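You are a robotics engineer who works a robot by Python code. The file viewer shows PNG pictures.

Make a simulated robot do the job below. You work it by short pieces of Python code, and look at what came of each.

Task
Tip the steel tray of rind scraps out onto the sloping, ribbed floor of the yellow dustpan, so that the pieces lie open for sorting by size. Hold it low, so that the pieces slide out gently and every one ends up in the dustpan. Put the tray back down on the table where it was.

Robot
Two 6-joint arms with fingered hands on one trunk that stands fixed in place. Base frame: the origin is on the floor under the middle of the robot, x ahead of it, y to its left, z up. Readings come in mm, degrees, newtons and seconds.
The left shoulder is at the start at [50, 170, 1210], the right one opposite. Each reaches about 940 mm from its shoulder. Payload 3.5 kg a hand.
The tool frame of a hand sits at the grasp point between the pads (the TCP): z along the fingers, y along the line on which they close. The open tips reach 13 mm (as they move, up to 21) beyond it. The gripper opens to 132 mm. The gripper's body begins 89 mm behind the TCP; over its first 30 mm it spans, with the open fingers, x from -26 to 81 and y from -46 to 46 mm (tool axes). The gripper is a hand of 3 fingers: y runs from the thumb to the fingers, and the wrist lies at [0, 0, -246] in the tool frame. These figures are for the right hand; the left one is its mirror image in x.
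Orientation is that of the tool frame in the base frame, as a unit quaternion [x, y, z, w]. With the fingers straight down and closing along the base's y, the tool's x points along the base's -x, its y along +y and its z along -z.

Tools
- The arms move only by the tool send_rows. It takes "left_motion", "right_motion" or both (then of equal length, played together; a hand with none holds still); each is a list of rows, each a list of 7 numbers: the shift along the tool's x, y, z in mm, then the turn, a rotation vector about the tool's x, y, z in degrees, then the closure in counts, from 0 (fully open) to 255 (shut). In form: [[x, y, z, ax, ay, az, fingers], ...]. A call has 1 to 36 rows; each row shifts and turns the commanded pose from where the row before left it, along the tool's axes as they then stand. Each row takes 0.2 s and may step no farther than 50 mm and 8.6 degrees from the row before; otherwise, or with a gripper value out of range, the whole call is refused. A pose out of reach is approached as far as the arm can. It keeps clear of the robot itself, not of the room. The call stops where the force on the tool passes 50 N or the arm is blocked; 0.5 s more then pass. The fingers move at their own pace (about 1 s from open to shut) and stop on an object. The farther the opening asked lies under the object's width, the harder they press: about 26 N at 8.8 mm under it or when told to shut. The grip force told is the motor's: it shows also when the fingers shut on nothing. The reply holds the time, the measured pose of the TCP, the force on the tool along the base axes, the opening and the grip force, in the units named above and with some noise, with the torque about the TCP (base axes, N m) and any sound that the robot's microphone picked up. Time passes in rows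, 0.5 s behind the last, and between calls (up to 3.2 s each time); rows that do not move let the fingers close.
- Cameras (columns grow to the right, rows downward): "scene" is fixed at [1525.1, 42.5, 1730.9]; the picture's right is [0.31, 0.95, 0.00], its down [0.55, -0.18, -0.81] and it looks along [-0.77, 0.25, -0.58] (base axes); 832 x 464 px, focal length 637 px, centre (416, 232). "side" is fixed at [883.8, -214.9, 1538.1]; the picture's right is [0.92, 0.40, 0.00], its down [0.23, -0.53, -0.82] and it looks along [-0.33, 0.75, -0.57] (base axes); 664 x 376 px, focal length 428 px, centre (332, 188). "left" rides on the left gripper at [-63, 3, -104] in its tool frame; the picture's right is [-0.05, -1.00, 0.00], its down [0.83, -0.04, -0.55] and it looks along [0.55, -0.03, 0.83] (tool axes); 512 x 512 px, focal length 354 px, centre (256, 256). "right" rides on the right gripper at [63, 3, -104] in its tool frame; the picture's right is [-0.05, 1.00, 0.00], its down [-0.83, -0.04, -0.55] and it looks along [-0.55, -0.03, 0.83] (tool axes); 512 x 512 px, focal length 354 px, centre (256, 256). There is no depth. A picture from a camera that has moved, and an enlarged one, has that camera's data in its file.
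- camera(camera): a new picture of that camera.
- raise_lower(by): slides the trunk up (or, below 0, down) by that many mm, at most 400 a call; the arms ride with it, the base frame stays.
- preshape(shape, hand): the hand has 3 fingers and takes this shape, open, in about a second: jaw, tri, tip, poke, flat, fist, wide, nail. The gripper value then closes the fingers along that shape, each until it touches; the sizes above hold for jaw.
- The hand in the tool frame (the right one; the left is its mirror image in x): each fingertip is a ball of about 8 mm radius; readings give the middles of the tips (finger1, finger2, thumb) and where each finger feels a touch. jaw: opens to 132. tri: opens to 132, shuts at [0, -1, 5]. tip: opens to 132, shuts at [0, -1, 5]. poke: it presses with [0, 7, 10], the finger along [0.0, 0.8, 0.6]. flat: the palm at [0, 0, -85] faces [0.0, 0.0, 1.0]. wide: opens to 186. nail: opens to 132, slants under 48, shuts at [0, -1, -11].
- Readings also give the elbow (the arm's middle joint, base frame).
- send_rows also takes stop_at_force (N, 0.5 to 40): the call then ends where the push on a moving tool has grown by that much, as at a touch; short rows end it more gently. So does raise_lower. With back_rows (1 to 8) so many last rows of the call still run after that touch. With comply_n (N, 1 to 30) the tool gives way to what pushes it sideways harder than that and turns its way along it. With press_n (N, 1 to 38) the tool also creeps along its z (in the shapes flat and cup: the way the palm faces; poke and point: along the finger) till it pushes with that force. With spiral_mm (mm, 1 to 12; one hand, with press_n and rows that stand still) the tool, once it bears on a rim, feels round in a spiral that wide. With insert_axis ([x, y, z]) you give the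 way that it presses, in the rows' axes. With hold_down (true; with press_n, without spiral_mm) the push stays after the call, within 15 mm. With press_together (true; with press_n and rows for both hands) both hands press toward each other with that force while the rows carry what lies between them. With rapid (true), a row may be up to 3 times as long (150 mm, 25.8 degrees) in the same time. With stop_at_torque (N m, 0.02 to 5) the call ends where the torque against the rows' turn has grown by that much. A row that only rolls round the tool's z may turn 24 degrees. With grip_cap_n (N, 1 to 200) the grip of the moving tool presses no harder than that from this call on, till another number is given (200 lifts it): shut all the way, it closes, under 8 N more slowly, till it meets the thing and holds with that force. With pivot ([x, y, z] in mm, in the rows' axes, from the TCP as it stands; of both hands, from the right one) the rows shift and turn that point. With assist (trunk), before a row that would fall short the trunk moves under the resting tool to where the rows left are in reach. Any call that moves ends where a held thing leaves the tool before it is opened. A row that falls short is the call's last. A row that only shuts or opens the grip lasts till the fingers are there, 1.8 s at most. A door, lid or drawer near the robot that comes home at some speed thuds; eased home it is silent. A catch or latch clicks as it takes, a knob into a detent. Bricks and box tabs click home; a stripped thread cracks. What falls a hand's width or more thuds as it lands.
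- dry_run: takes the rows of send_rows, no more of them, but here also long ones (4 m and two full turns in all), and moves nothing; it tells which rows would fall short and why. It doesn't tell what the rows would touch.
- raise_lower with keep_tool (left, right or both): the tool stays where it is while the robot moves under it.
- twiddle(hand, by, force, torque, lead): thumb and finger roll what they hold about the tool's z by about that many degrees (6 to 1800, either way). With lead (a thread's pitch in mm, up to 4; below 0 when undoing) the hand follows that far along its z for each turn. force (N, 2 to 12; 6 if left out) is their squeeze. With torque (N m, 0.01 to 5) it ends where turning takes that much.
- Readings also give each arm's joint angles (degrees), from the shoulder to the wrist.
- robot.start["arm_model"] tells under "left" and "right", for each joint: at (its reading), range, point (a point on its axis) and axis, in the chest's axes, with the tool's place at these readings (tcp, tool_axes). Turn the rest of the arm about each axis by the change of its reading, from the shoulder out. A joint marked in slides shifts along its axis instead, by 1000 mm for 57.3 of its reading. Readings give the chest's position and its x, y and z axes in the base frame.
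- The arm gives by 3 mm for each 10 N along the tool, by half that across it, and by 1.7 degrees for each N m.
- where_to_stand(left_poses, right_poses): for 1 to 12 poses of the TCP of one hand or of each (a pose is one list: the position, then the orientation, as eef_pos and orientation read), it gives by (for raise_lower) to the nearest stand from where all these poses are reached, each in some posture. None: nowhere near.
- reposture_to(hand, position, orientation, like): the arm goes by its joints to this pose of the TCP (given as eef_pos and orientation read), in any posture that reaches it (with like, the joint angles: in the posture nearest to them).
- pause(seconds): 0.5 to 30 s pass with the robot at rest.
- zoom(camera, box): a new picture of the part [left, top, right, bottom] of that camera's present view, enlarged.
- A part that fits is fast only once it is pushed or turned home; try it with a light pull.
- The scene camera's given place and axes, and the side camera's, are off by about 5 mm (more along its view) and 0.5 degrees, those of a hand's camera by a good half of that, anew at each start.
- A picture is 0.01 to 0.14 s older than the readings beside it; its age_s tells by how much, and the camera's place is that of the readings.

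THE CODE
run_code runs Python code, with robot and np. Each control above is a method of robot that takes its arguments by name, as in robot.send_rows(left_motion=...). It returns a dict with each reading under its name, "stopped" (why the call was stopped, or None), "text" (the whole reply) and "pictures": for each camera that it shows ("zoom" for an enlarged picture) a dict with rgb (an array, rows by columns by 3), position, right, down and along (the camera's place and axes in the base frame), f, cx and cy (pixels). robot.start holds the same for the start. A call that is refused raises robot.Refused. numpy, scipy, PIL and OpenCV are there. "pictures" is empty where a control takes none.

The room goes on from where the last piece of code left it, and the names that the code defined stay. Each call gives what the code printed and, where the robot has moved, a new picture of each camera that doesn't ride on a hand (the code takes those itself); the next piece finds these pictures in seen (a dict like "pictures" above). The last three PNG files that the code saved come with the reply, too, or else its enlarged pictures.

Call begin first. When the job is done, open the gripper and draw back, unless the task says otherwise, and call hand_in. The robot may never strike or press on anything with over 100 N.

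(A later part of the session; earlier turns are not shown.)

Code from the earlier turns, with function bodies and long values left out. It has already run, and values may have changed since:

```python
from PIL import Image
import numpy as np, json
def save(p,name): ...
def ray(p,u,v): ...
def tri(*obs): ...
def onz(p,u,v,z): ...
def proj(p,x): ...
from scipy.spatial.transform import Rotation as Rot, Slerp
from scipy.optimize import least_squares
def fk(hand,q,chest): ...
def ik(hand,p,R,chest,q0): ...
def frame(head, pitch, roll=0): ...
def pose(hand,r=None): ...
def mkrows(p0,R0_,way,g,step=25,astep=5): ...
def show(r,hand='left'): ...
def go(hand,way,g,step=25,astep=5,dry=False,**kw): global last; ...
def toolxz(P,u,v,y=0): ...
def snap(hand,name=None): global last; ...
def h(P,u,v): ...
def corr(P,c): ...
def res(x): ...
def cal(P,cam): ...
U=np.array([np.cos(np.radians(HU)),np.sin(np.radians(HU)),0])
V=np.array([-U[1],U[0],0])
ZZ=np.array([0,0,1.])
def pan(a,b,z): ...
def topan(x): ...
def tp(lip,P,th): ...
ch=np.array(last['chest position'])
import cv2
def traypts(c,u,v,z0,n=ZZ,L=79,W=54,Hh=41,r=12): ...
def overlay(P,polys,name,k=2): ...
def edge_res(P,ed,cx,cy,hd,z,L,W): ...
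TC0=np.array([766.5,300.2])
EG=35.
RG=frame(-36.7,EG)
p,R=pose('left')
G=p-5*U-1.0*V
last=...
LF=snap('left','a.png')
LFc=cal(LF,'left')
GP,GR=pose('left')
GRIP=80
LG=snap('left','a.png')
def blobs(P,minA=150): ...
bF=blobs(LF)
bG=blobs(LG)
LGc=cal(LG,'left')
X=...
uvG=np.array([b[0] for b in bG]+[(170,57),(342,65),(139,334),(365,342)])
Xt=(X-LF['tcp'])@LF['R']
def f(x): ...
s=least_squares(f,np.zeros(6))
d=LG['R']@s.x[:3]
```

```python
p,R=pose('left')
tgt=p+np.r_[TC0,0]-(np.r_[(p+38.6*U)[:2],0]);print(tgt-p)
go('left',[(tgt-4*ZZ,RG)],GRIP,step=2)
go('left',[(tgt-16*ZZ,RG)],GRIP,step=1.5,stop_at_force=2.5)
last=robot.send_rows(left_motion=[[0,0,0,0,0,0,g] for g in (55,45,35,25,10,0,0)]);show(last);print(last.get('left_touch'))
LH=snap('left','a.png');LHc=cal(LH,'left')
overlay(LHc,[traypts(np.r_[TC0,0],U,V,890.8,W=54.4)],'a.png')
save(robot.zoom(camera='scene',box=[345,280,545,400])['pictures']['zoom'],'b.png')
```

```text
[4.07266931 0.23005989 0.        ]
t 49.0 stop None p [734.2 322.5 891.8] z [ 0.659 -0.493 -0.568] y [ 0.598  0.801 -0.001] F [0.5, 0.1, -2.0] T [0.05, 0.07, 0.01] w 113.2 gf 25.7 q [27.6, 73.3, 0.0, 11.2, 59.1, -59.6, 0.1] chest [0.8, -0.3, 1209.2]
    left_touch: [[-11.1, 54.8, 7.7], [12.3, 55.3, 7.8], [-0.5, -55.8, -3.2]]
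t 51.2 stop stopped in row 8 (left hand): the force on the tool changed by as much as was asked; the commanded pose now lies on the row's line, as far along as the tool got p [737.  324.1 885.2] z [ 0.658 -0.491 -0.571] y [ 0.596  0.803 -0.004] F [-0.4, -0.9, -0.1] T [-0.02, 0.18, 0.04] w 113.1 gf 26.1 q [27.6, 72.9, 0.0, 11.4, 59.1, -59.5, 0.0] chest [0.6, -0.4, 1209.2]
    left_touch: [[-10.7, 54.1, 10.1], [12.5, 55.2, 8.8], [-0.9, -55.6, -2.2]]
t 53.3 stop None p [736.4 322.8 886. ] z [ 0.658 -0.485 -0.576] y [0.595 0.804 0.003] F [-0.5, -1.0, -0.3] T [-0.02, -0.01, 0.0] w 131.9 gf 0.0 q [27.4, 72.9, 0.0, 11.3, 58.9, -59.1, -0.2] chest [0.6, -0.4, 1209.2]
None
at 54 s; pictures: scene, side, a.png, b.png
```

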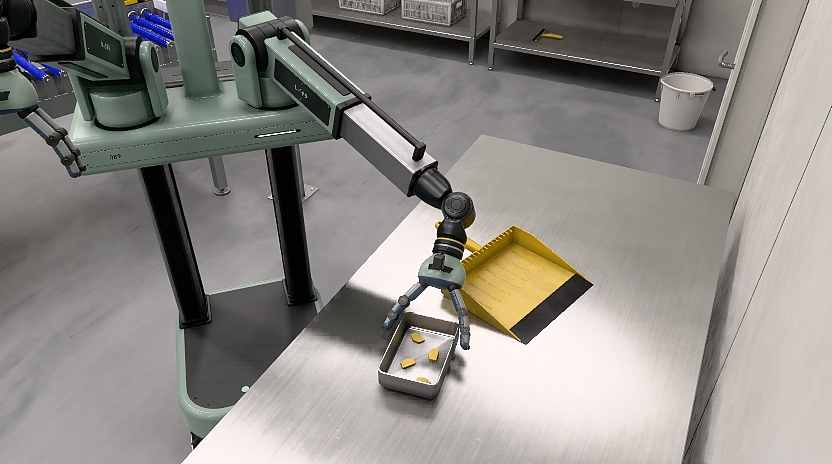

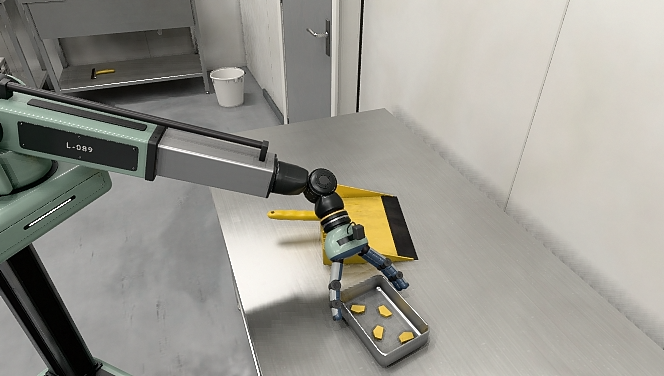

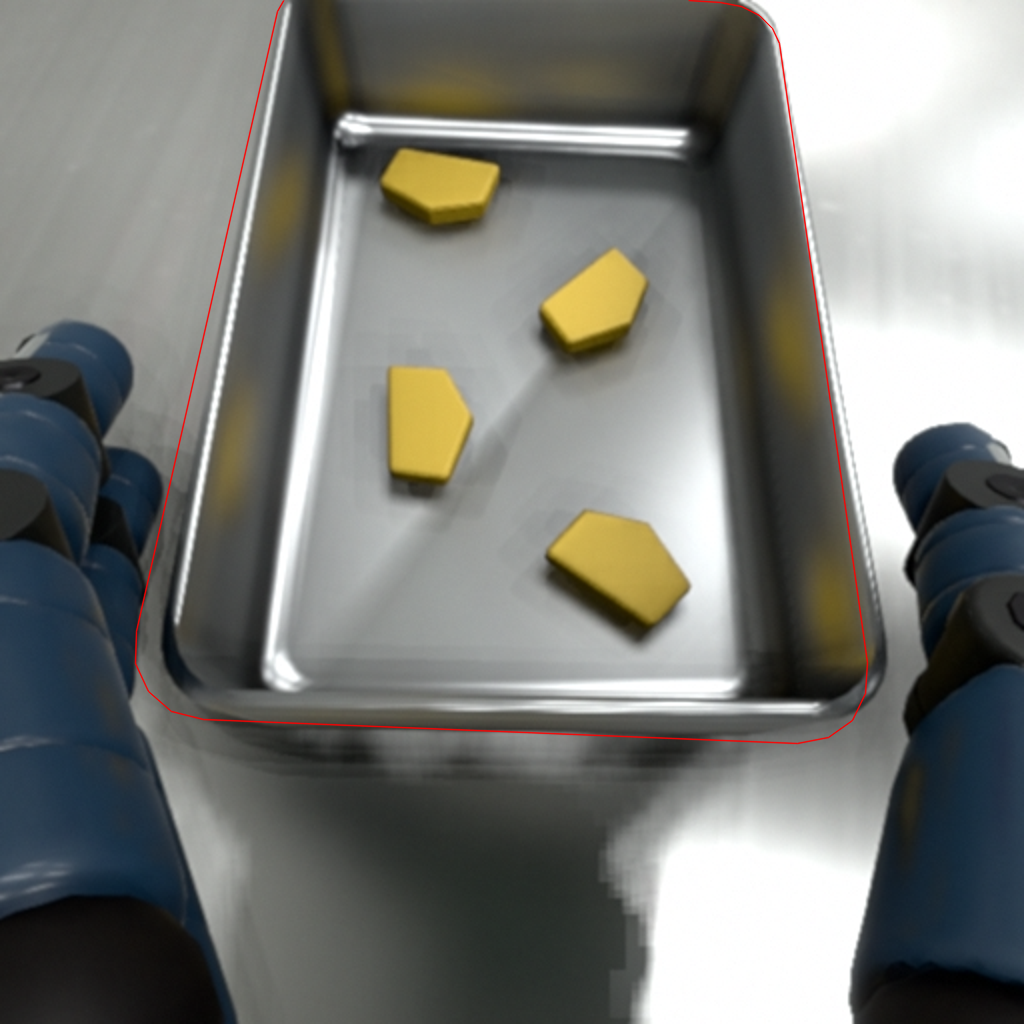

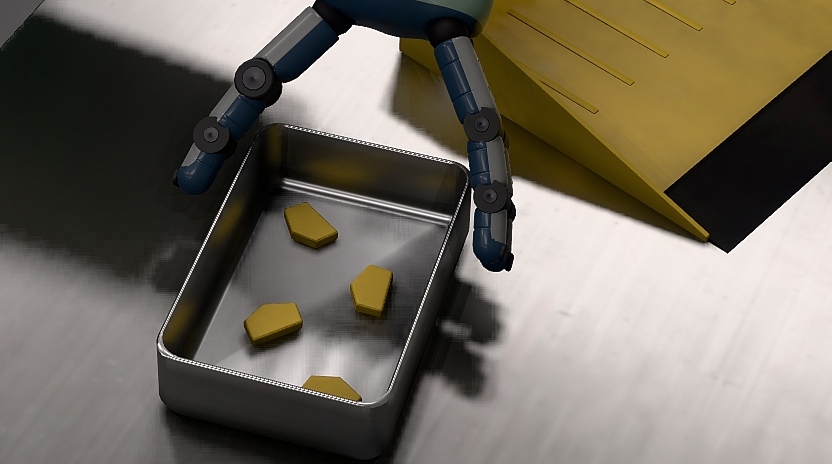

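```python
ed={'-u':[(260,706),(790,713)],'+v':[(283,10),(168,620)],'-v':[(779,40),(887,640)]}
s=least_squares(lambda x: edge_res(LHc,ed,*x,890.8,79.1,54.4),[767,300,-37]);print(s.x.round(1),s.fun.round(1))
TC1=s.x[:2];H1=s.x[2];U1=np.array([np.cos(np.radians(H1)),np.sin(np.radians(H1)),0]);V1=np.cross(ZZ,U1)
EG=38.;RG=frame(H1,EG)
G=np.r_[TC1,875]-50*U1+0.7*V1
go('left',[(G+10*ZZ,RG)],0,step=3,astep=1)
go('left',[(G,RG)],0,step=2,stop_at_force=3)
LH2=snap('left','a.png');show(last);print(last.get('left_touch'))
save(robot.zoom(camera='scene',box=[345,280,545,400])['pictures']['zoom'],'b.png')
```

```text
[767.7 296.5 -35.6] [ 0.1 -0.1 -0.5 -0.3 -0.5 -0.3]
t 55.1 stop None p [726.3 326.8 885.8] z [ 0.638 -0.464 -0.614] y [ 0.585  0.811 -0.005] F [-0.1, 0.2, -0.2] T [0.03, 0.01, 0.03] w 132.0 gf 0.1 q [27.5, 73.6, 0.0, 10.9, 55.2, -59.2, 3.0] chest [0.6, -0.4, 1209.2]
t 56.7 stop None p [728.  325.3 873.8] z [ 0.643 -0.453 -0.617] y [0.579 0.815 0.004] F [0.2, 0.1, 0.3] T [0.01, 0.0, -0.01] w 131.9 gf 0.1 q [27.2, 72.6, 0.0, 11.0, 55.4, -57.7, 2.4] chest [0.6, -0.3, 1209.2]
    left_touch: [-, [8.9, 56.5, -32.6], -]
t 57.2 stop None p [728.  325.4 873.7] z [ 0.643 -0.453 -0.617] y [0.579 0.815 0.004] F [-0.6, 0.5, 0.7] T [0.0, 0.0, 0.0] w 131.9 gf 0.0 q [27.2, 72.6, 0.0, 11.0, 55.3, -57.8, 2.4] chest [0.6, -0.3, 1209.2]
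[None, [9.3, 56.5, -32.2], None]
at 57 s; pictures: scene, side, a.png, b.png
```

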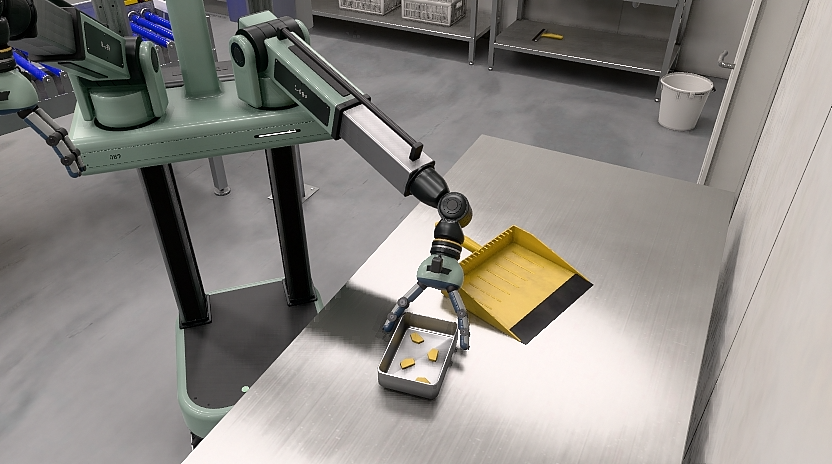

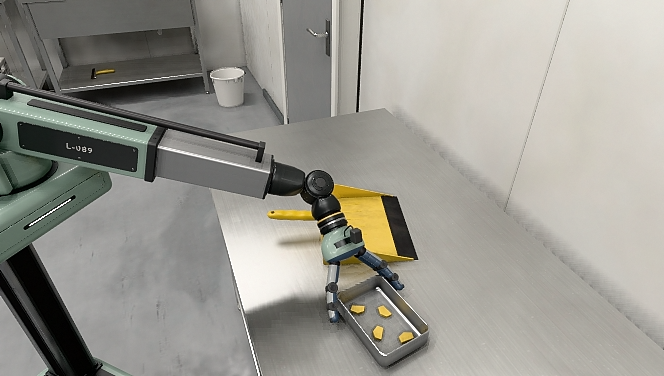

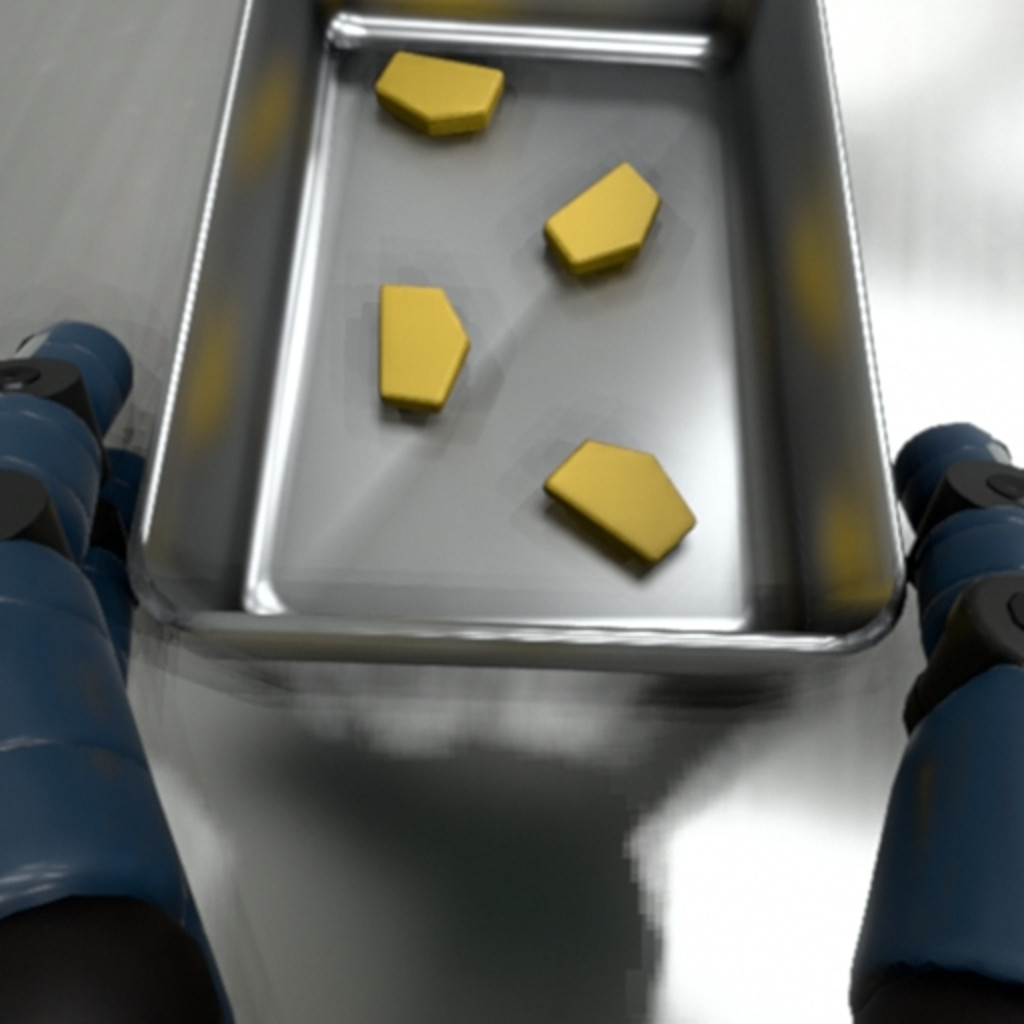

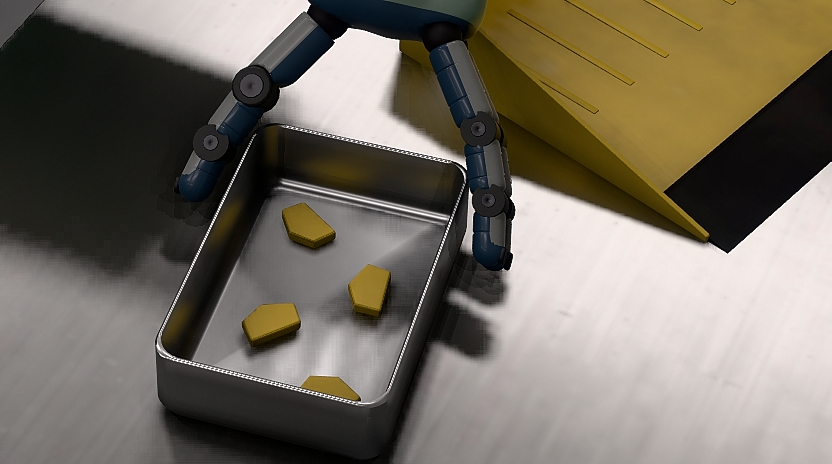

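```python
p,R=pose('left')
go('left',[(p+1.3*ZZ-1.5*U1,R)],0,step=1)
last=robot.send_rows(left_motion=[[0,0,0,0,0,0,g] for g in (10,20,28,34,40,46,52,60,70,80,80,80)]);show(last);print(last.get('left_touch'),last['left_fingertips'])
last=robot.pause(seconds=2);show(last);print(last.get('left_touch'),last['left_fingertips'],last['left_mean force'])
LF=snap('left','a.png');LFc=cal(LF,'left')
GP,GR=pose('left')
go('left',[(GP+15*ZZ,GR)],GRIP,step=3)
last=robot.pause(seconds=2);show(last);print(last.get('left_touch'),last['left_fingertips'],last['left_mean force'])
LG=snap('left','b.png');LGc=cal(LG,'left')
save(robot.zoom(camera='scene',box=[345,280,545,400])['pictures']['zoom'],'c.png')
bF=blobs(LF);bG=blobs(LG);print(bF,bG)
```

```text
t 58.3 stop None p [726.  327.  876.2] z [ 0.643 -0.452 -0.618] y [0.577 0.817 0.003] F [0.1, 0.6, 0.2] T [0.03, 0.0, -0.03] w 132.0 gf 0.0 q [27.4, 72.7, 0.0, 10.9, 55.3, -57.9, 2.3] chest [0.6, -0.4, 1209.2]
t 61.0 stop None p [726.5 327.1 876.4] z [ 0.643 -0.451 -0.619] y [0.578 0.816 0.006] F [0.0, -0.8, -0.5] T [0.0, -0.04, 0.04] w 122.7 gf 25.7 q [27.3, 72.7, 0.0, 10.9, 55.4, -57.8, 2.3] chest [0.6, -0.4, 1209.2]
[[-12.2, 56.1, 4.8], [10.5, 56.1, -29.3], [1.0, -52.7, -25.3]] [[-12.7, 62.3, 9.2], [12.4, 66.0, 7.3], [0.2, -61.6, 7.4]]
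t 63.0 stop None p [726.5 327.3 876.4] z [ 0.644 -0.45  -0.619] y [0.577 0.817 0.007] F [0.3, 0.6, 0.7] T [0.05, -0.06, 0.01] w 122.9 gf 25.8 q [27.3, 72.7, 0.0, 10.9, 55.3, -57.7, 2.3] chest [0.6, -0.3, 1209.2]
[[-12.0, 56.0, 5.0], [10.4, 56.9, -28.6], [1.0, -53.6, -26.4]] [[-12.7, 62.3, 9.2], [12.4, 66.0, 7.3], [0.2, -61.6, 7.4]] [0.31, 0.21, 0.43]
t 65.0 stop None p [727.9 326.9 889.1] z [ 0.642 -0.448 -0.622] y [0.576 0.818 0.005] F [-0.3, -0.6, -2.5] T [0.06, 0.09, 0.0] w 121.4 gf 25.3 q [27.3, 74.1, 0.0, 10.8, 54.4, -58.6, 3.9] chest [0.8, -0.3, 1209.2]
    left_touch: [[-12.2, 56.6, 5.1], [9.5, 56.5, -28.5], [1.5, -53.7, -25.2]]
t 67.0 stop None p [727.9 327.  889.2] z [ 0.642 -0.448 -0.622] y [0.576 0.818 0.005] F [-0.1, -0.1, -2.0] T [0.04, 0.11, 0.0] w 121.7 gf 26.1 q [27.3, 74.1, 0.0, 10.8, 54.4, -58.7, 3.8] chest [0.8, -0.3, 1209.2]
[[-11.9, 54.6, 4.3], [9.7, 55.4, -29.0], [0.8, -53.6, -25.5]] [[-11.8, 60.8, 8.9], [11.2, 63.8, 7.6], [0.2, -63.2, 7.3]] [-0.02, 0.17, -2.03]
[(array([223.16691069,  42.90263543]), np.int32(1366)), (array([303.96460177, 107.65802781]), np.int32(1582)), (array([211.54470116, 169.54771472]), np.int32(1991)), (array([311.86028751, 244.4245283 ]), np.int32(2226))] [(array([226.68382353,  54.16838235]), np.int32(1360)), (array([305.14545455, 116.05194805]), np.int32(1540)), (array([213.74169184, 175.36404834]), np.int32(1986)), (array([313.1867047 , 249.16739798]), np.int32(2279))]
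at 67 s; pictures: scene, side, a.png, b.png, c.png
```

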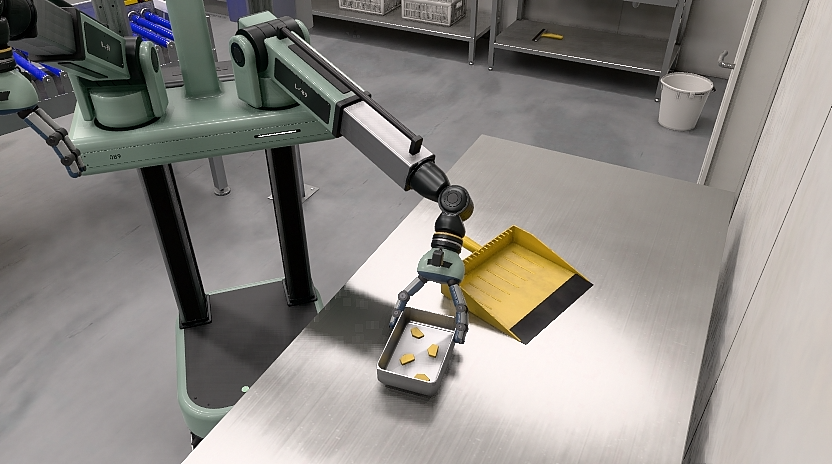

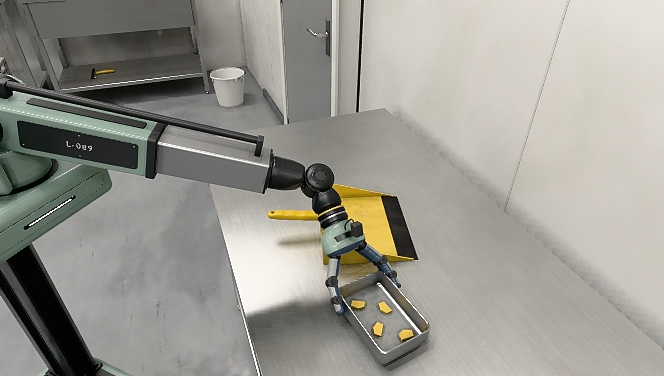

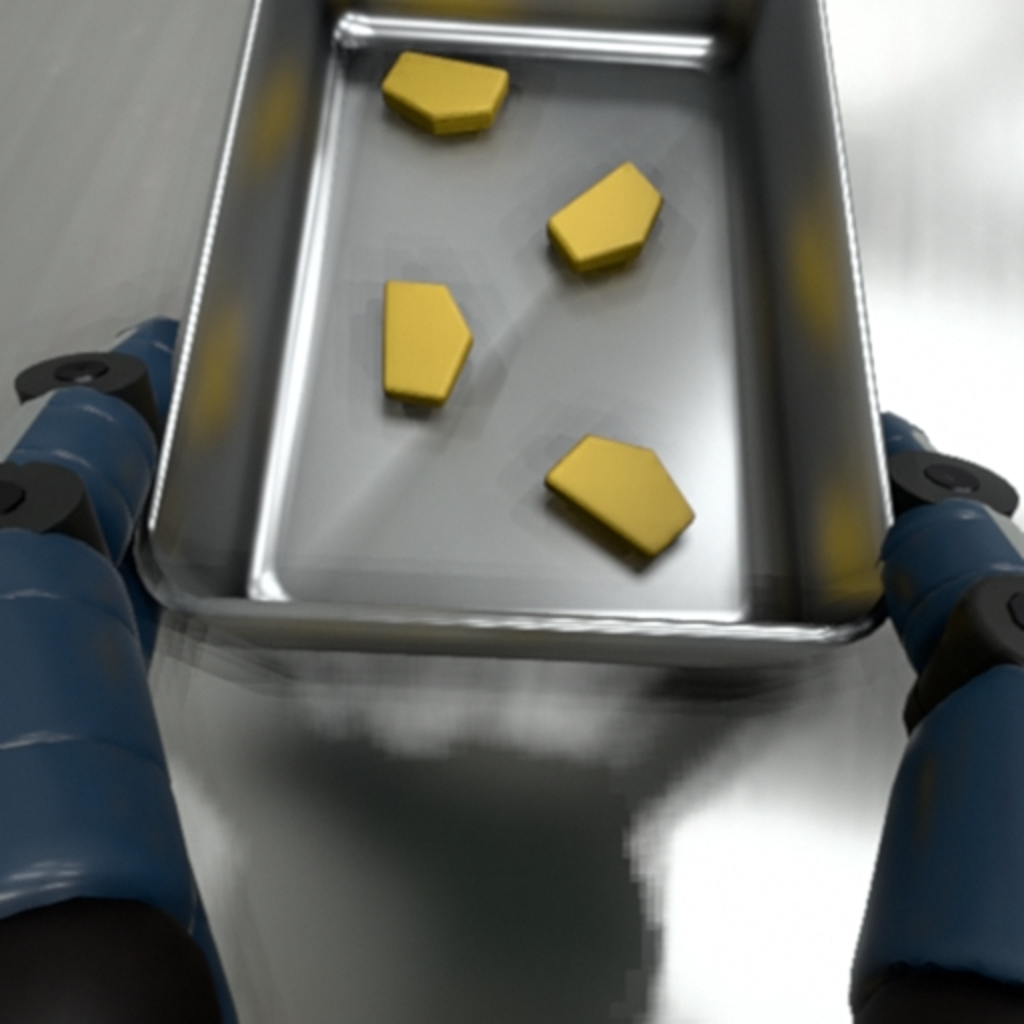

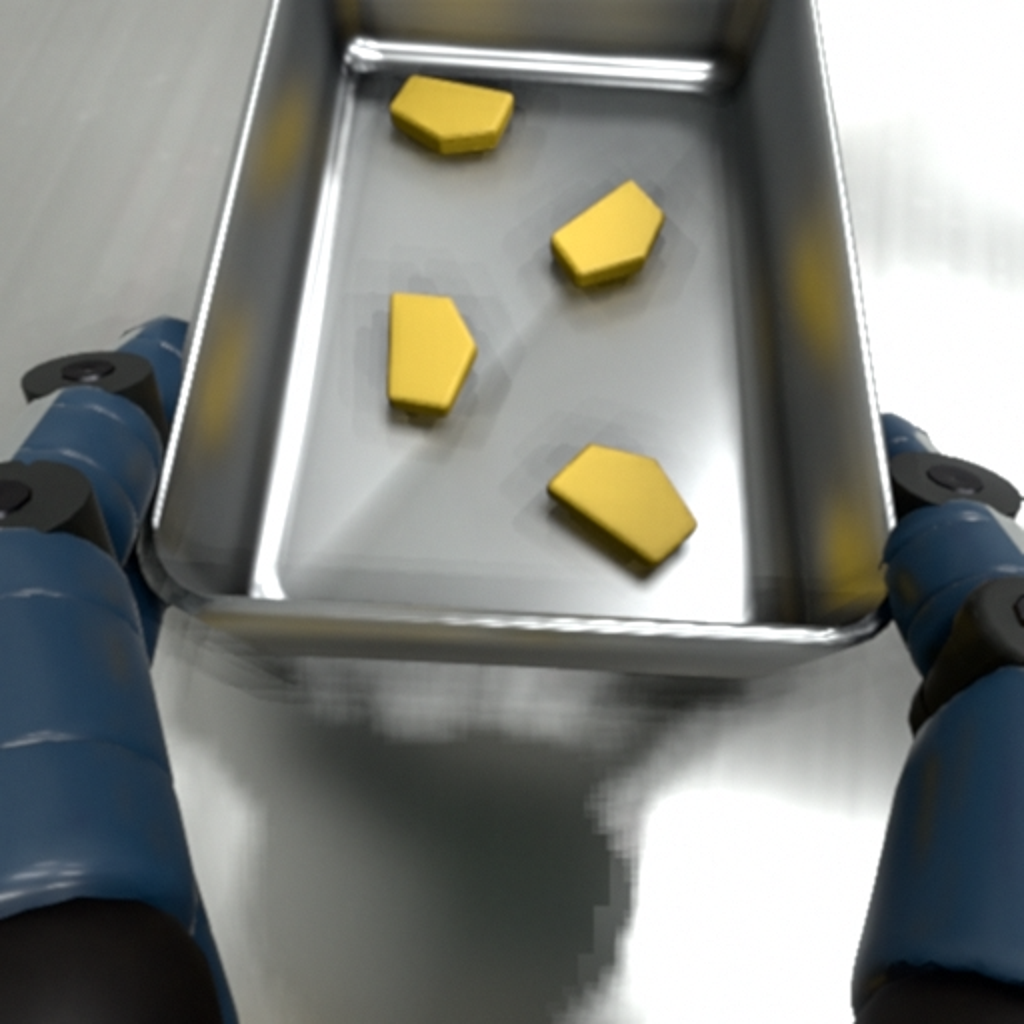

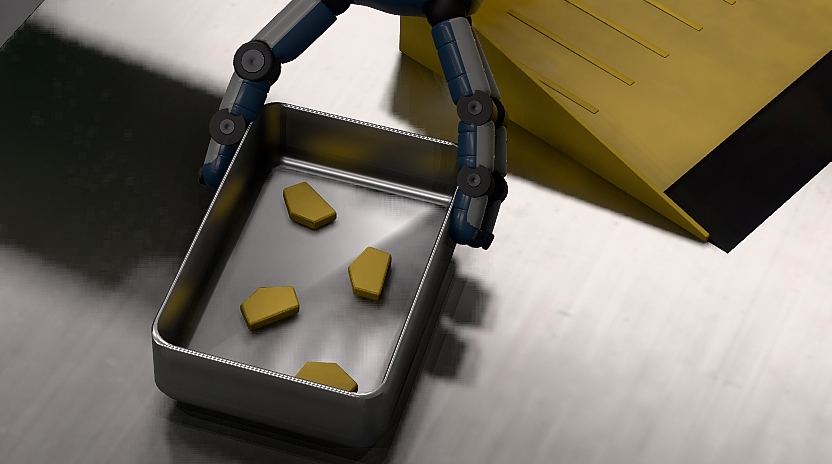

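```python
def shift(Pa,Pb,ea=None):
    Pac=cal(Pa,'left');Pbc=cal(Pb,'left');ba=blobs(Pa);bb=blobs(Pb)
    X=np.array([onz(Pac,*b[0],860.5) for b in ba]);uv=np.array([b[0] for b in bb]);Xt=(X-Pa['tcp'])@Pa['R']
    def f(x):
        Y=Rot.from_rotvec(np.radians(x[3:])).apply(Xt)+x[:3];W=Y@Pb['R'].T+Pb['tcp']
        return (np.array([proj(Pbc,w) for w in W])-uv).ravel()
    s=least_squares(f,np.zeros(6));return s.x.round(1)
print(shift(LF,LG))
p,R=pose('left')
go('left',[(p+20*ZZ,RG)],GRIP,step=4)
for i in range(3):
    last=robot.pause(seconds=3);print(last.get('left_touch'),last['left_mean force'],last['left_torque'],last['left_gripper_width'])
    LI=snap('left','b.png');print(shift(LF,LI),[b[0].round(1) for b in blobs(LI)])
save(robot.zoom(camera='side',box=[275,240,475,368])['pictures']['zoom'],'c.png')
```

```text
[ 0.8 -1.5 -0.1  0.6  1.9  0. ]
t 68.9 stop None p [727.1 328.3 910.2] z [ 0.642 -0.46  -0.613] y [0.584 0.812 0.002] F [0.6, -0.1, -2.1] T [0.03, 0.11, 0.02] w 121.7 gf 25.8 q [27.6, 75.8, 0.0, 10.5, 54.3, -60.4, 4.7] chest [0.8, -0.3, 1209.2]
    left_touch: [[-12.5, 55.2, 5.1], [10.0, 56.3, -29.2], [1.3, -54.0, -26.0]]
[[-11.8, 55.3, 5.1], [9.9, 56.3, -29.4], [1.0, -54.1, -26.4]] [0.1, -0.09, -2.04] [0.05, 0.07, -0.02] 121.0
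[ 0.2 -1.9 -0.5  0.5  2.2  0.1] [array([227.4,  53.9]), array([306. , 115.7]), array([214.5, 174.9]), array([314. , 248.8])]
[[-11.1, 54.1, 4.3], [9.6, 55.3, -28.7], [1.3, -55.2, -26.9]] [0.19, -0.12, -1.89] [0.11, 0.03, 0.03] 121.0
[ 0.5 -2.7 -0.3  0.8  2.3  0.1] [array([229.9,  55. ]), array([308.3, 116.6]), array([216.9, 175.4]), array([315.9, 249.5])]
[[-11.1, 54.2, 4.2], [10.1, 55.0, -29.4], [1.0, -54.9, -27.1]] [-0.05, 0.06, -2.11] [0.06, 0.08, 0.01] 121.0
[ 0.5 -2.6 -0.2  0.8  2.3  0.1] [array([229.9,  55. ]), array([308.3, 116.7]), array([216.9, 175.4]), array([315.9, 249.4])]
at 79 s; pictures: scene, side, b.png, c.png
```

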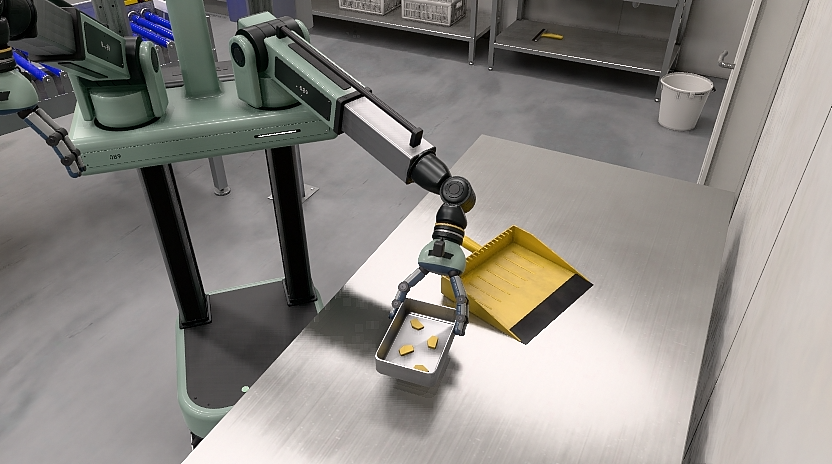

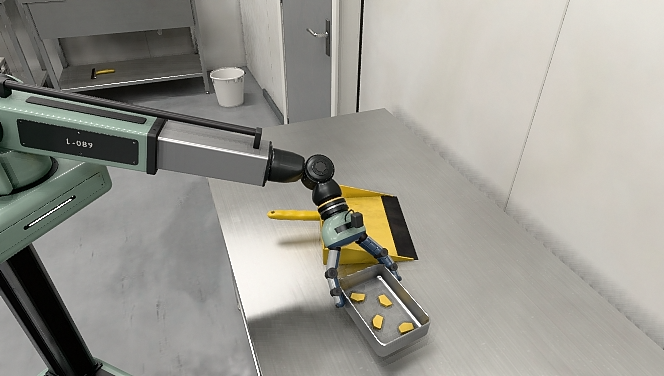

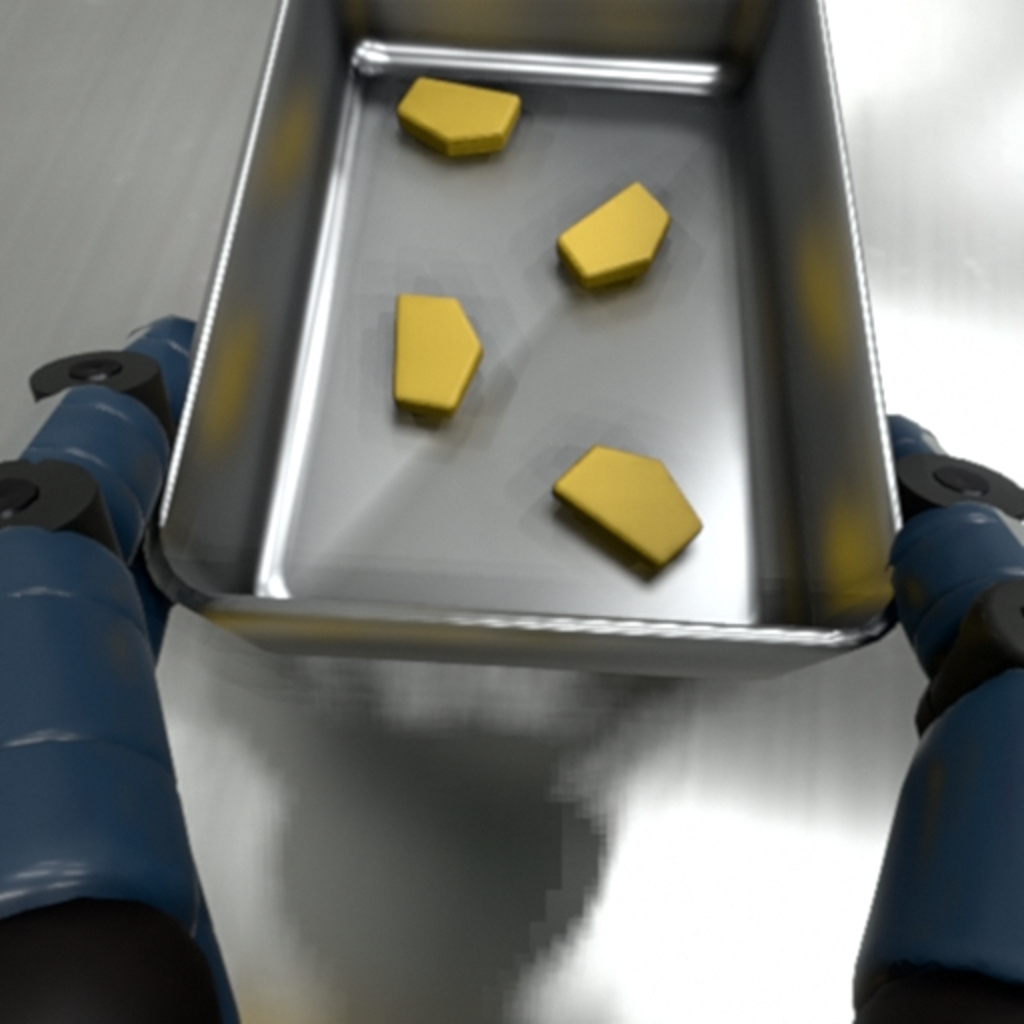

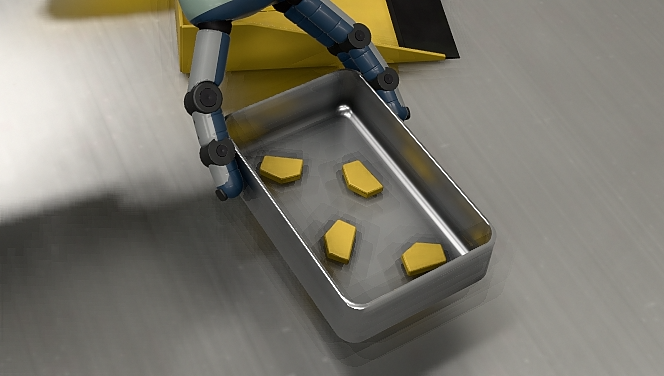

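```python
ed={'-u':[(260,608),(790,634)],'+v':[(249,10),(139,510)],'-v':[(826,10),(890,500)]}
s=least_squares(lambda x: edge_res(LFc,ed,*x,890.8,79.1,54.4),[767,300,-37]);print(s.x.round(1),s.fun.round(1))
Rw=Rot.from_euler('z',s.x[2],degrees=True).as_matrix();lipw=np.r_[s.x[:2],890.8]+79.1*Rw[:,0]
sh=shift(LF,LI);dR=Rot.from_rotvec(np.radians(sh[3:])).as_matrix()
Rt=dR@LF['R'].T@Rw;lip_t=dR@(LF['R'].T@(lipw-LF['tcp']))+sh[:3];print(Rt.round(3),lip_t.round(1))
def tp(lip,P,th,roll=0):
    Rtr=Rot.from_euler('ZYX',[P,th,roll],degrees=True).as_matrix();R=Rtr@Rt.T;return (np.array(lip)-R@lip_t,R)
def traynow(r=None):
    p,R=pose('left',r);Rtr=R@Rt;return p+R@lip_t,Rtr
def traypoly(z0=0):
    lip,Rtr=traynow();return traypts(lip-79.1*Rtr[:,0],Rtr[:,0],Rtr[:,1],z0,n=Rtr[:,2],L=79.1,W=54.4)
def tinfo():
    lip,Rtr=traynow();th=np.degrees(np.arctan2(-Rtr[2,0],Rtr[2,2]));P=np.degrees(np.arctan2(-Rtr[0,1],Rtr[1,1]))
    pts=np.r_[traypoly(0),traypoly(-40)];lo=pts[np.argmin(pts[:,2])]
    print('lip',lip.round(0),'pan',topan(lip),'P',round(P,1),'tilt',round(th,1),'roll',round(np.degrees(np.arcsin(Rtr[2,1])),1),'lowest',topan(lo))
tinfo()
path=[tp(np.r_[lipw[:2],1010],-36,0),tp(pan(110,-150,990),-42,15),tp(pan(75,-90,970),-55,35),tp(pan(40,-40,960),-80,50),tp(pan(35,0,960),-115,56),tp(pan(70,15,935),-115,68),tp(pan(100,20,890),-115,78)]+[tp(pan(100,20,868),-115,t) for t in (90,100,110,120,130,135)]
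q=last['left_joint angles']
for p,R in path:
    q=ik('left',p,R,ch,q);print(p.round(0),q.round(1),'cam',topan(p+R@[-82,0,-107]),'wrist',topan(p+R@[0,0,-246]))
```

```text
[768.7 297.6 -36. ] [ 0.  -0.  -0.   0.2 -0.   0.2]
[[-0.583 -0.004 -0.812]
 [-0.027  1.     0.015]
 [ 0.812  0.031 -0.583]] [-87.5  -5.2  97.6]
lip [830. 247. 920.] pan [ 127. -362.   69.] P -37.3 tilt 2.1 roll -0.9 lowest [ 168. -341.   28.]
[728. 329. 996.] [ 28.   83.    0.    9.4  53.4 -63.2  10.3] cam [  56. -208.  274.] wrist [-18. -65. 288.]
[ 620.  515. 1010.] [ 44.8  89.1   0.   12.1  39.2 -85.5   2.2] cam [ 63. -24. 294.] wrist [  8. 116. 349.]
[ 592.  558. 1033.] [ 42.8  94.7   0.   14.2  19.5 -95.3  -5.5] cam [ 65. -18. 310.] wrist [ 46. 104. 414.]
[ 587.  584. 1051.] [ 39.4  97.2   0.   15.2   4.7 -97.8 -28.5] cam [ 45. -20. 313.] wrist [ 70.  69. 445.]
[ 616.  599. 1060.] [ 37.6  97.8   0.   16.5   0.8 -95.5 -62.3] cam [ 34.   1. 314.] wrist [ 93.  51. 455.]
[ 630.  608. 1051.] [ 35.5  96.7   0.   14.7  -5.2 -84.  -60.5] cam [ 35. -10. 284.] wrist [ 70.  22. 439.]
[ 645.  608. 1015.] [ 32.9  92.6   0.   13.2 -11.4 -71.7 -56.4] cam [ 38. -25. 229.] wrist [ 50. -10. 389.]
[634. 584. 998.] [ 29.2  88.9   0.    9.8 -21.5 -59.6 -48.4] cam [  7. -48. 186.] wrist [ -7. -53. 347.]
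[624. 563. 999.] [ 25.8  85.9   0.    7.3 -33.1 -51.6 -38.4] cam [-15. -65. 164.] wrist [-51. -86. 320.]
[615. 542. 995.] [ 22.2  81.5   0.    5.4 -49.1 -45.3 -23.6] cam [-33. -79. 137.] wrist [ -91. -116.  283.]
[606. 523. 988.] [ 18.7  75.8   0.    4.2 -69.3 -42.9  -4.3] cam [-48. -90. 106.] wrist [-125. -142.  238.]
[597. 505. 977.] [ 15.6  69.3   0.    3.8 -90.  -45.6  15.8] cam [-58. -97.  73.] wrist [-152. -162.  187.]
[593. 496. 970.] [ 14.3  65.9   0.    4.  -98.9 -48.8  24.5] cam [ -61. -100.   56.] wrist [-163. -171.  159.]
at 79 s; pictures: none, as the robot has not moved
```

```python
def tgo(way,step=15,astep=3,**kw):
    # dense interpolation in lip/heading/tilt space from the present state
    lip,Rtr=traynow();P,th,ro=Rot.from_matrix(Rtr).as_euler('ZYX',degrees=True)
    th=np.degrees(np.arctan2(-Rtr[2,0],Rtr[2,2]));P=np.degrees(np.arctan2(-Rtr[0,1],Rtr[1,1]))
    W=[]
    for l1,P1,t1 in way:
        l1=np.array(l1,float);d=np.linalg.norm(tp(l1,P1,t1)[0]-tp(lip,P,th)[0])
        n=max(1,int(np.ceil(max(d/step,np.hypot(P1-P,t1-th)/astep))))
        for k in range(1,n+1):
            f=k/n;W.append(tp(lip+(l1-lip)*f,P+(P1-P)*f,th+(t1-th)*f))
        lip,P,th=l1,P1,t1
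    r=go('left',W,GRIP,step=45,astep=8,**kw)
    if not kw.get('dry'): tinfo()
    return r
tgo([(np.r_[lipw[:2],985],-36,0)],step=10)
tgo([(pan(110,-150,985),-42,5),(pan(85,-80,975),-50,10)],step=14)
ims=[]
for t in (14,18,22,26,30,34):
    tgo([(pan(85,-80,975),-50,t)],astep=1.5)
    Pn=snap('left');ims.append(Pn['rgb']);print(t,[b[0].round(0) for b in blobs(Pn)])
Image.fromarray(np.vstack([np.hstack(ims[:3]),np.hstack(ims[3:])]).astype('uint8')).save('a.png')
```

```text
t 81.5 stop None p [728.1 326.3 970.7] z [ 0.671 -0.461 -0.581] y [0.573 0.82  0.01 ] F [0.0, 0.0, -2.5] T [0.06, 0.1, 0.0] w 122.5 gf 25.6 q [27.8, 80.6, 0.0, 9.6, 54.6, -62.0, 8.0] chest [0.8, -0.3, 1209.2]
    left_touch: [[-11.5, 54.6, 4.9], [9.7, 54.6, -27.9], [1.3, -54.3, -27.6]]
lip [832. 247. 985.] pan [ 128. -363.  134.] P -36.5 tilt -0.2 roll -0.3 lowest [ 108. -201.   93.]
t 86.5 stop None p [575.2 580.1 984.6] z [ 0.48  -0.509 -0.715] y [0.742 0.669 0.022] F [-0.2, 0.1, -1.3] T [0.08, 0.04, 0.01] w 121.8 gf 26.1 q [52.8, 85.9, 0.0, 14.5, 43.8, -93.6, -11.5] chest [0.6, 0.1, 1209.2]
    left_touch: [[-11.3, 54.1, 5.0], [11.0, 54.9, -28.2], [1.3, -55.2, -26.5]]
lip [659. 480. 976.] pan [ 85. -77. 125.] P -49.3 tilt 10.0 roll 0.2 lowest [ 43. -79.  85.]
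t 87.8 stop None p [576.9 576.3 992.6] z [ 0.441 -0.475 -0.762] y [0.752 0.659 0.024] F [-0.5, -0.8, -1.5] T [0.05, 0.07, -0.01] w 121.8 gf 25.8 q [51.4, 87.6, 0.0, 14.4, 40.0, -93.6, -10.1] chest [0.6, 0.1, 1209.2]
    left_touch: [[-10.8, 54.2, 5.1], [9.8, 55.5, -28.0], [0.9, -54.7, -26.0]]
lip [659. 476. 975.] pan [ 83. -80. 124.] P -50.0 tilt 14.0 roll 0.2 lowest [ 40. -79.  85.]
14 [array([230.,  58.]), array([308., 119.]), array([217., 176.]), array([496., 231.]), array([316., 251.]), array([104., 318.]), array([273., 350.]), array([231., 372.])]
t 89.4 stop None p [ 579.8  576.4 1001.9] z [ 0.402 -0.437 -0.805] y [0.752 0.659 0.018] F [-0.3, -0.8, -0.7] T [0.1, 0.1, 0.0] w 122.2 gf 26.3 q [49.9, 89.3, 0.0, 14.3, 36.0, -93.7, -8.1] chest [0.6, 0.1, 1209.2]
    left_touch: [[-11.2, 53.2, 4.1], [9.9, 56.2, -28.4], [0.5, -55.1, -26.1]]
lip [661. 477. 975.] pan [ 86. -80. 124.] P -50.0 tilt 17.9 roll -0.2 lowest [124. -59.  86.]
18 [array([234.,  44.]), array([307., 107.]), array([219., 155.]), array([494., 229.]), array([315., 243.]), array([279., 343.]), array([224., 356.])]
t 91.1 stop None p [ 581.3  573.9 1010.1] z [ 0.368 -0.387 -0.845] y [0.751 0.66  0.024] F [0.3, 0.1, -3.1] T [0.07, 0.06, -0.01] w 122.3 gf 25.6 q [48.5, 90.8, 0.0, 14.1, 32.2, -93.5, -6.5] chest [0.6, 0.1, 1209.2]
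    left_touch: [[-11.2, 53.7, 4.3], [10.2, 55.8, -27.7], [0.8, -55.1, -26.0]]
lip [661. 476. 974.] pan [ 86. -81. 123.] P -49.8 tilt 22.1 roll 0.0 lowest [ 41. -75.  86.]
22 [array([234.,  40.]), array([304.,  53.]), array([225.,  88.]), array([316., 159.]), array([491., 227.]), array([250., 351.])]
t 92.9 stop None p [ 582.6  570.  1020.5] z [ 0.327 -0.346 -0.88 ] y [0.758 0.652 0.025] F [-0.5, 1.2, -2.3] T [0.04, 0.08, 0.01] w 122.3 gf 26.3 q [47.1, 92.4, 0.0, 14.0, 28.5, -93.9, -5.3] chest [0.6, 0.1, 1209.2]
    left_touch: [[-11.2, 53.9, 4.5], [9.7, 56.3, -27.9], [2.2, -55.3, -25.5]]
lip [660. 474. 976.] pan [ 84. -82. 125.] P -50.3 tilt 25.9 roll 0.0 lowest [ 39. -73.  89.]
26 [array([234.,  39.]), array([311.,  67.]), array([226.,  70.]), array([485., 220.]), array([275., 345.])]
t 94.5 stop None p [ 584.7  570.7 1027.5] z [ 0.285 -0.292 -0.913] y [0.754 0.656 0.026] F [-0.5, -0.7, -2.5] T [0.09, 0.06, 0.0] w 122.3 gf 26.3 q [45.5, 93.8, 0.0, 14.0, 24.2, -94.0, -3.2] chest [0.7, -0.0, 1209.2]
    left_touch: [[-11.5, 54.0, 4.3], [9.9, 55.7, -28.0], [0.4, -54.9, -26.1]]
lip [660. 478. 974.] pan [ 86. -79. 123.] P -49.9 tilt 30.3 roll -0.0 lowest [123. -50.  88.]
30 [array([234.,  38.]), array([311.,  66.]), array([226.,  70.]), array([481., 214.])]
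t 96.0 stop None p [ 587.2  568.6 1036.2] z [ 0.255 -0.25  -0.934] y [0.757 0.653 0.032] F [0.4, -0.9, -2.1] T [0.1, 0.04, -0.03] w 122.3 gf 26.4 q [44.0, 95.0, 0.0, 13.9, 20.9, -94.2, -2.0] chest [0.7, -0.0, 1209.2]
    left_touch: [[-11.3, 54.0, 3.3], [9.8, 56.3, -28.2], [1.2, -54.9, -27.1]]
lip [661. 478. 976.] pan [ 86. -79. 125.] P -50.0 tilt 33.5 roll 0.3 lowest [ 41. -66.  91.]
34 [array([236.,  39.]), array([295.,  48.]), array([226.,  69.]), array([319.,  74.]), array([480., 211.])]
at 97 s; pictures: scene, side, a.png
```

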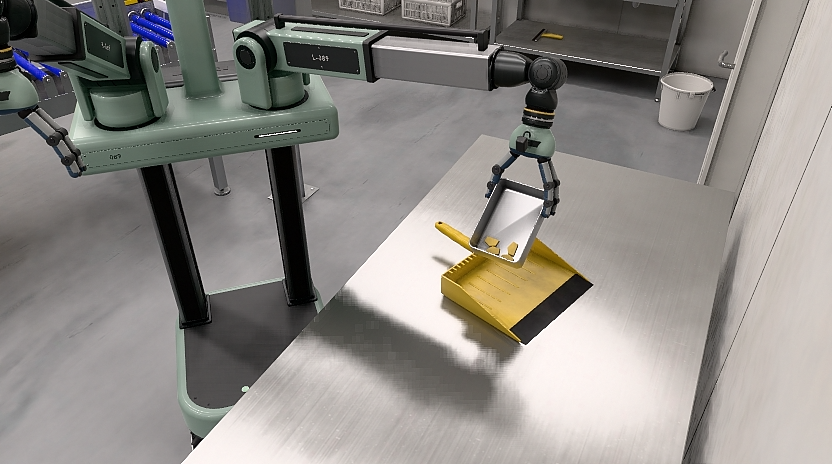

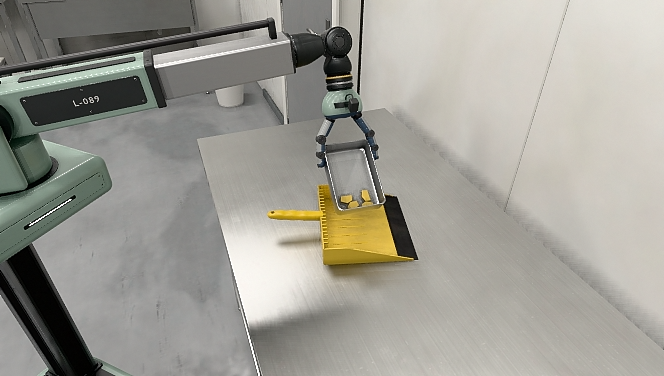

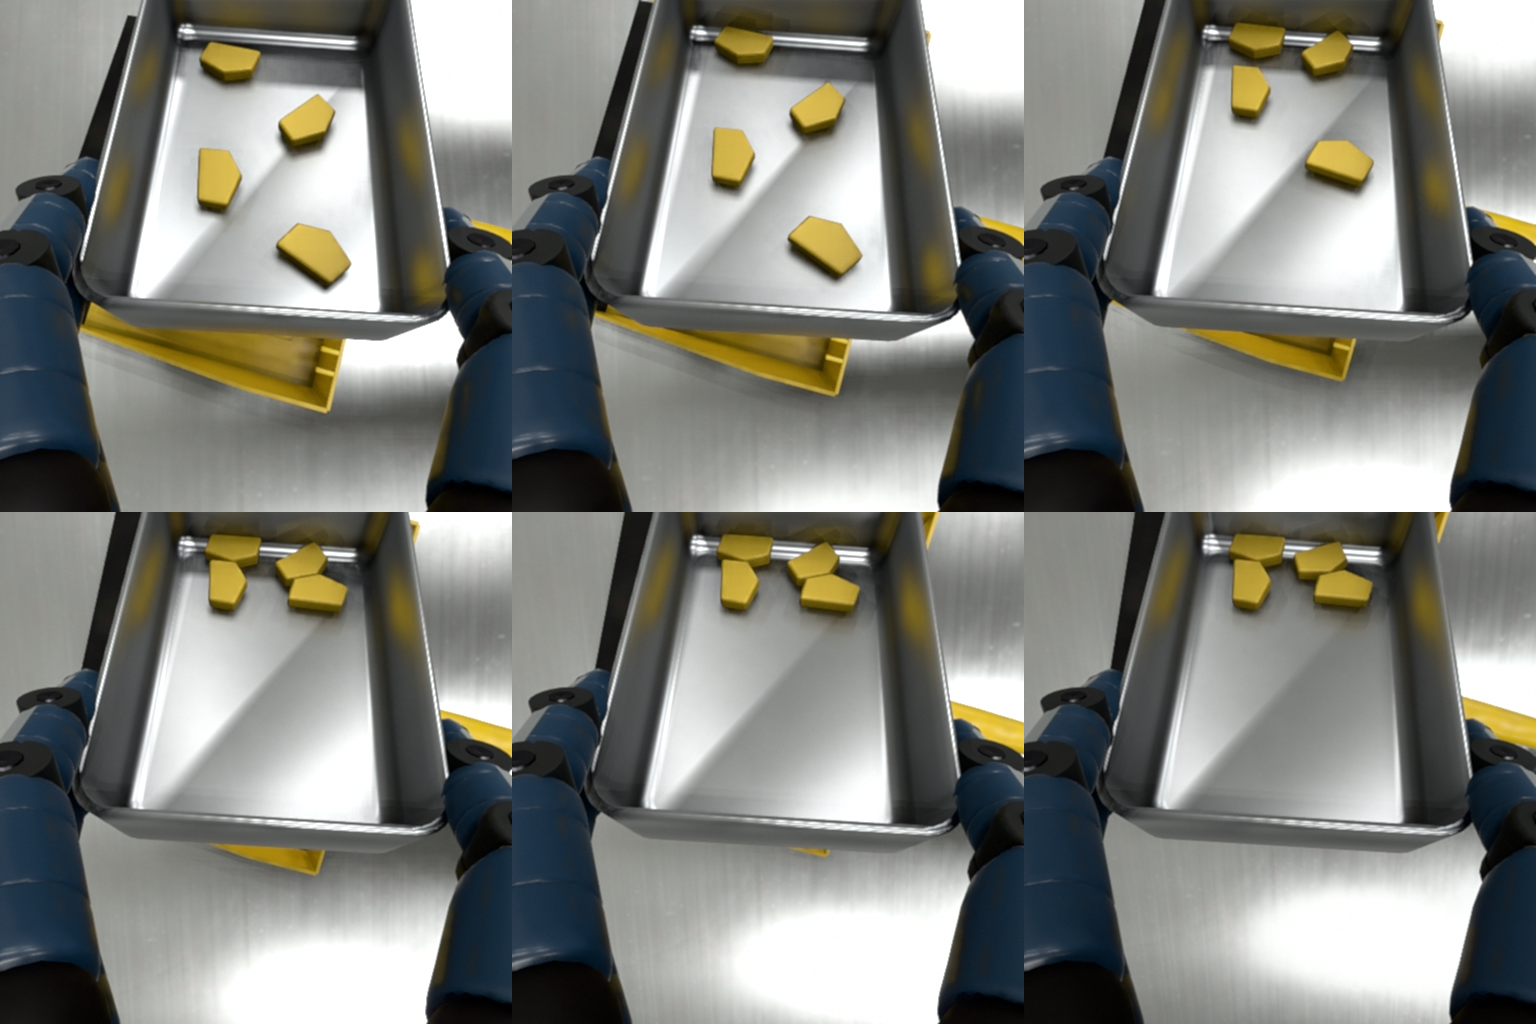

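```python
way=[(pan(35,-45,960),-80,50),(pan(25,-10,960),-115,60),(pan(65,10,935),-115,68)]
tgo(way,step=15,astep=4,dry=True)
tgo(way,step=12,astep=3)
Pn=snap('left','a.png')
SCc=lambda P: cal(P,'scene')
def look(name='b.png',box=[400,170,660,360]):
    Zs=robot.zoom(camera='scene',box=box)['pictures']['zoom'];overlay(cal(Zs,'scene'),[traypoly(0)],name,k=1);return Zs
def look2(name='c.png',box=[255,150,465,280]):
    Zs=robot.zoom(camera='side',box=box)['pictures']['zoom'];overlay(cal(Zs,'side'),[traypoly(0)],name,k=1);return Zs
look();look2()
```

```text
22 every row is in reach
left fingertips at the last pose, as now bent (base frame): [[678.0, 566.0, 1040.0], [690.0, 585.0, 1048.0], [571.0, 628.0, 1043.0]]
t 102.7 stop None p [ 625.9  600.5 1050.3] z [ 0.125  0.199 -0.972] y [ 0.904 -0.427  0.029] F [-0.6, 0.0, -2.3] T [0.01, 0.01, -0.01] w 122.3 gf 26.0 q [34.9, 97.0, 0.0, 14.4, -5.4, -84.5, -60.1] chest [0.8, -0.0, 1209.2]
    left_touch: [[-10.8, 54.1, 3.9], [9.8, 55.9, -28.8], [0.8, -55.1, -25.5]]
lip [598. 545. 935.] pan [62. 10. 84.] P -115.1 tilt 67.8 roll -0.1 lowest [117.  -2.  69.]
at 103 s; pictures: scene, side, a.png, b.png, c.png
```

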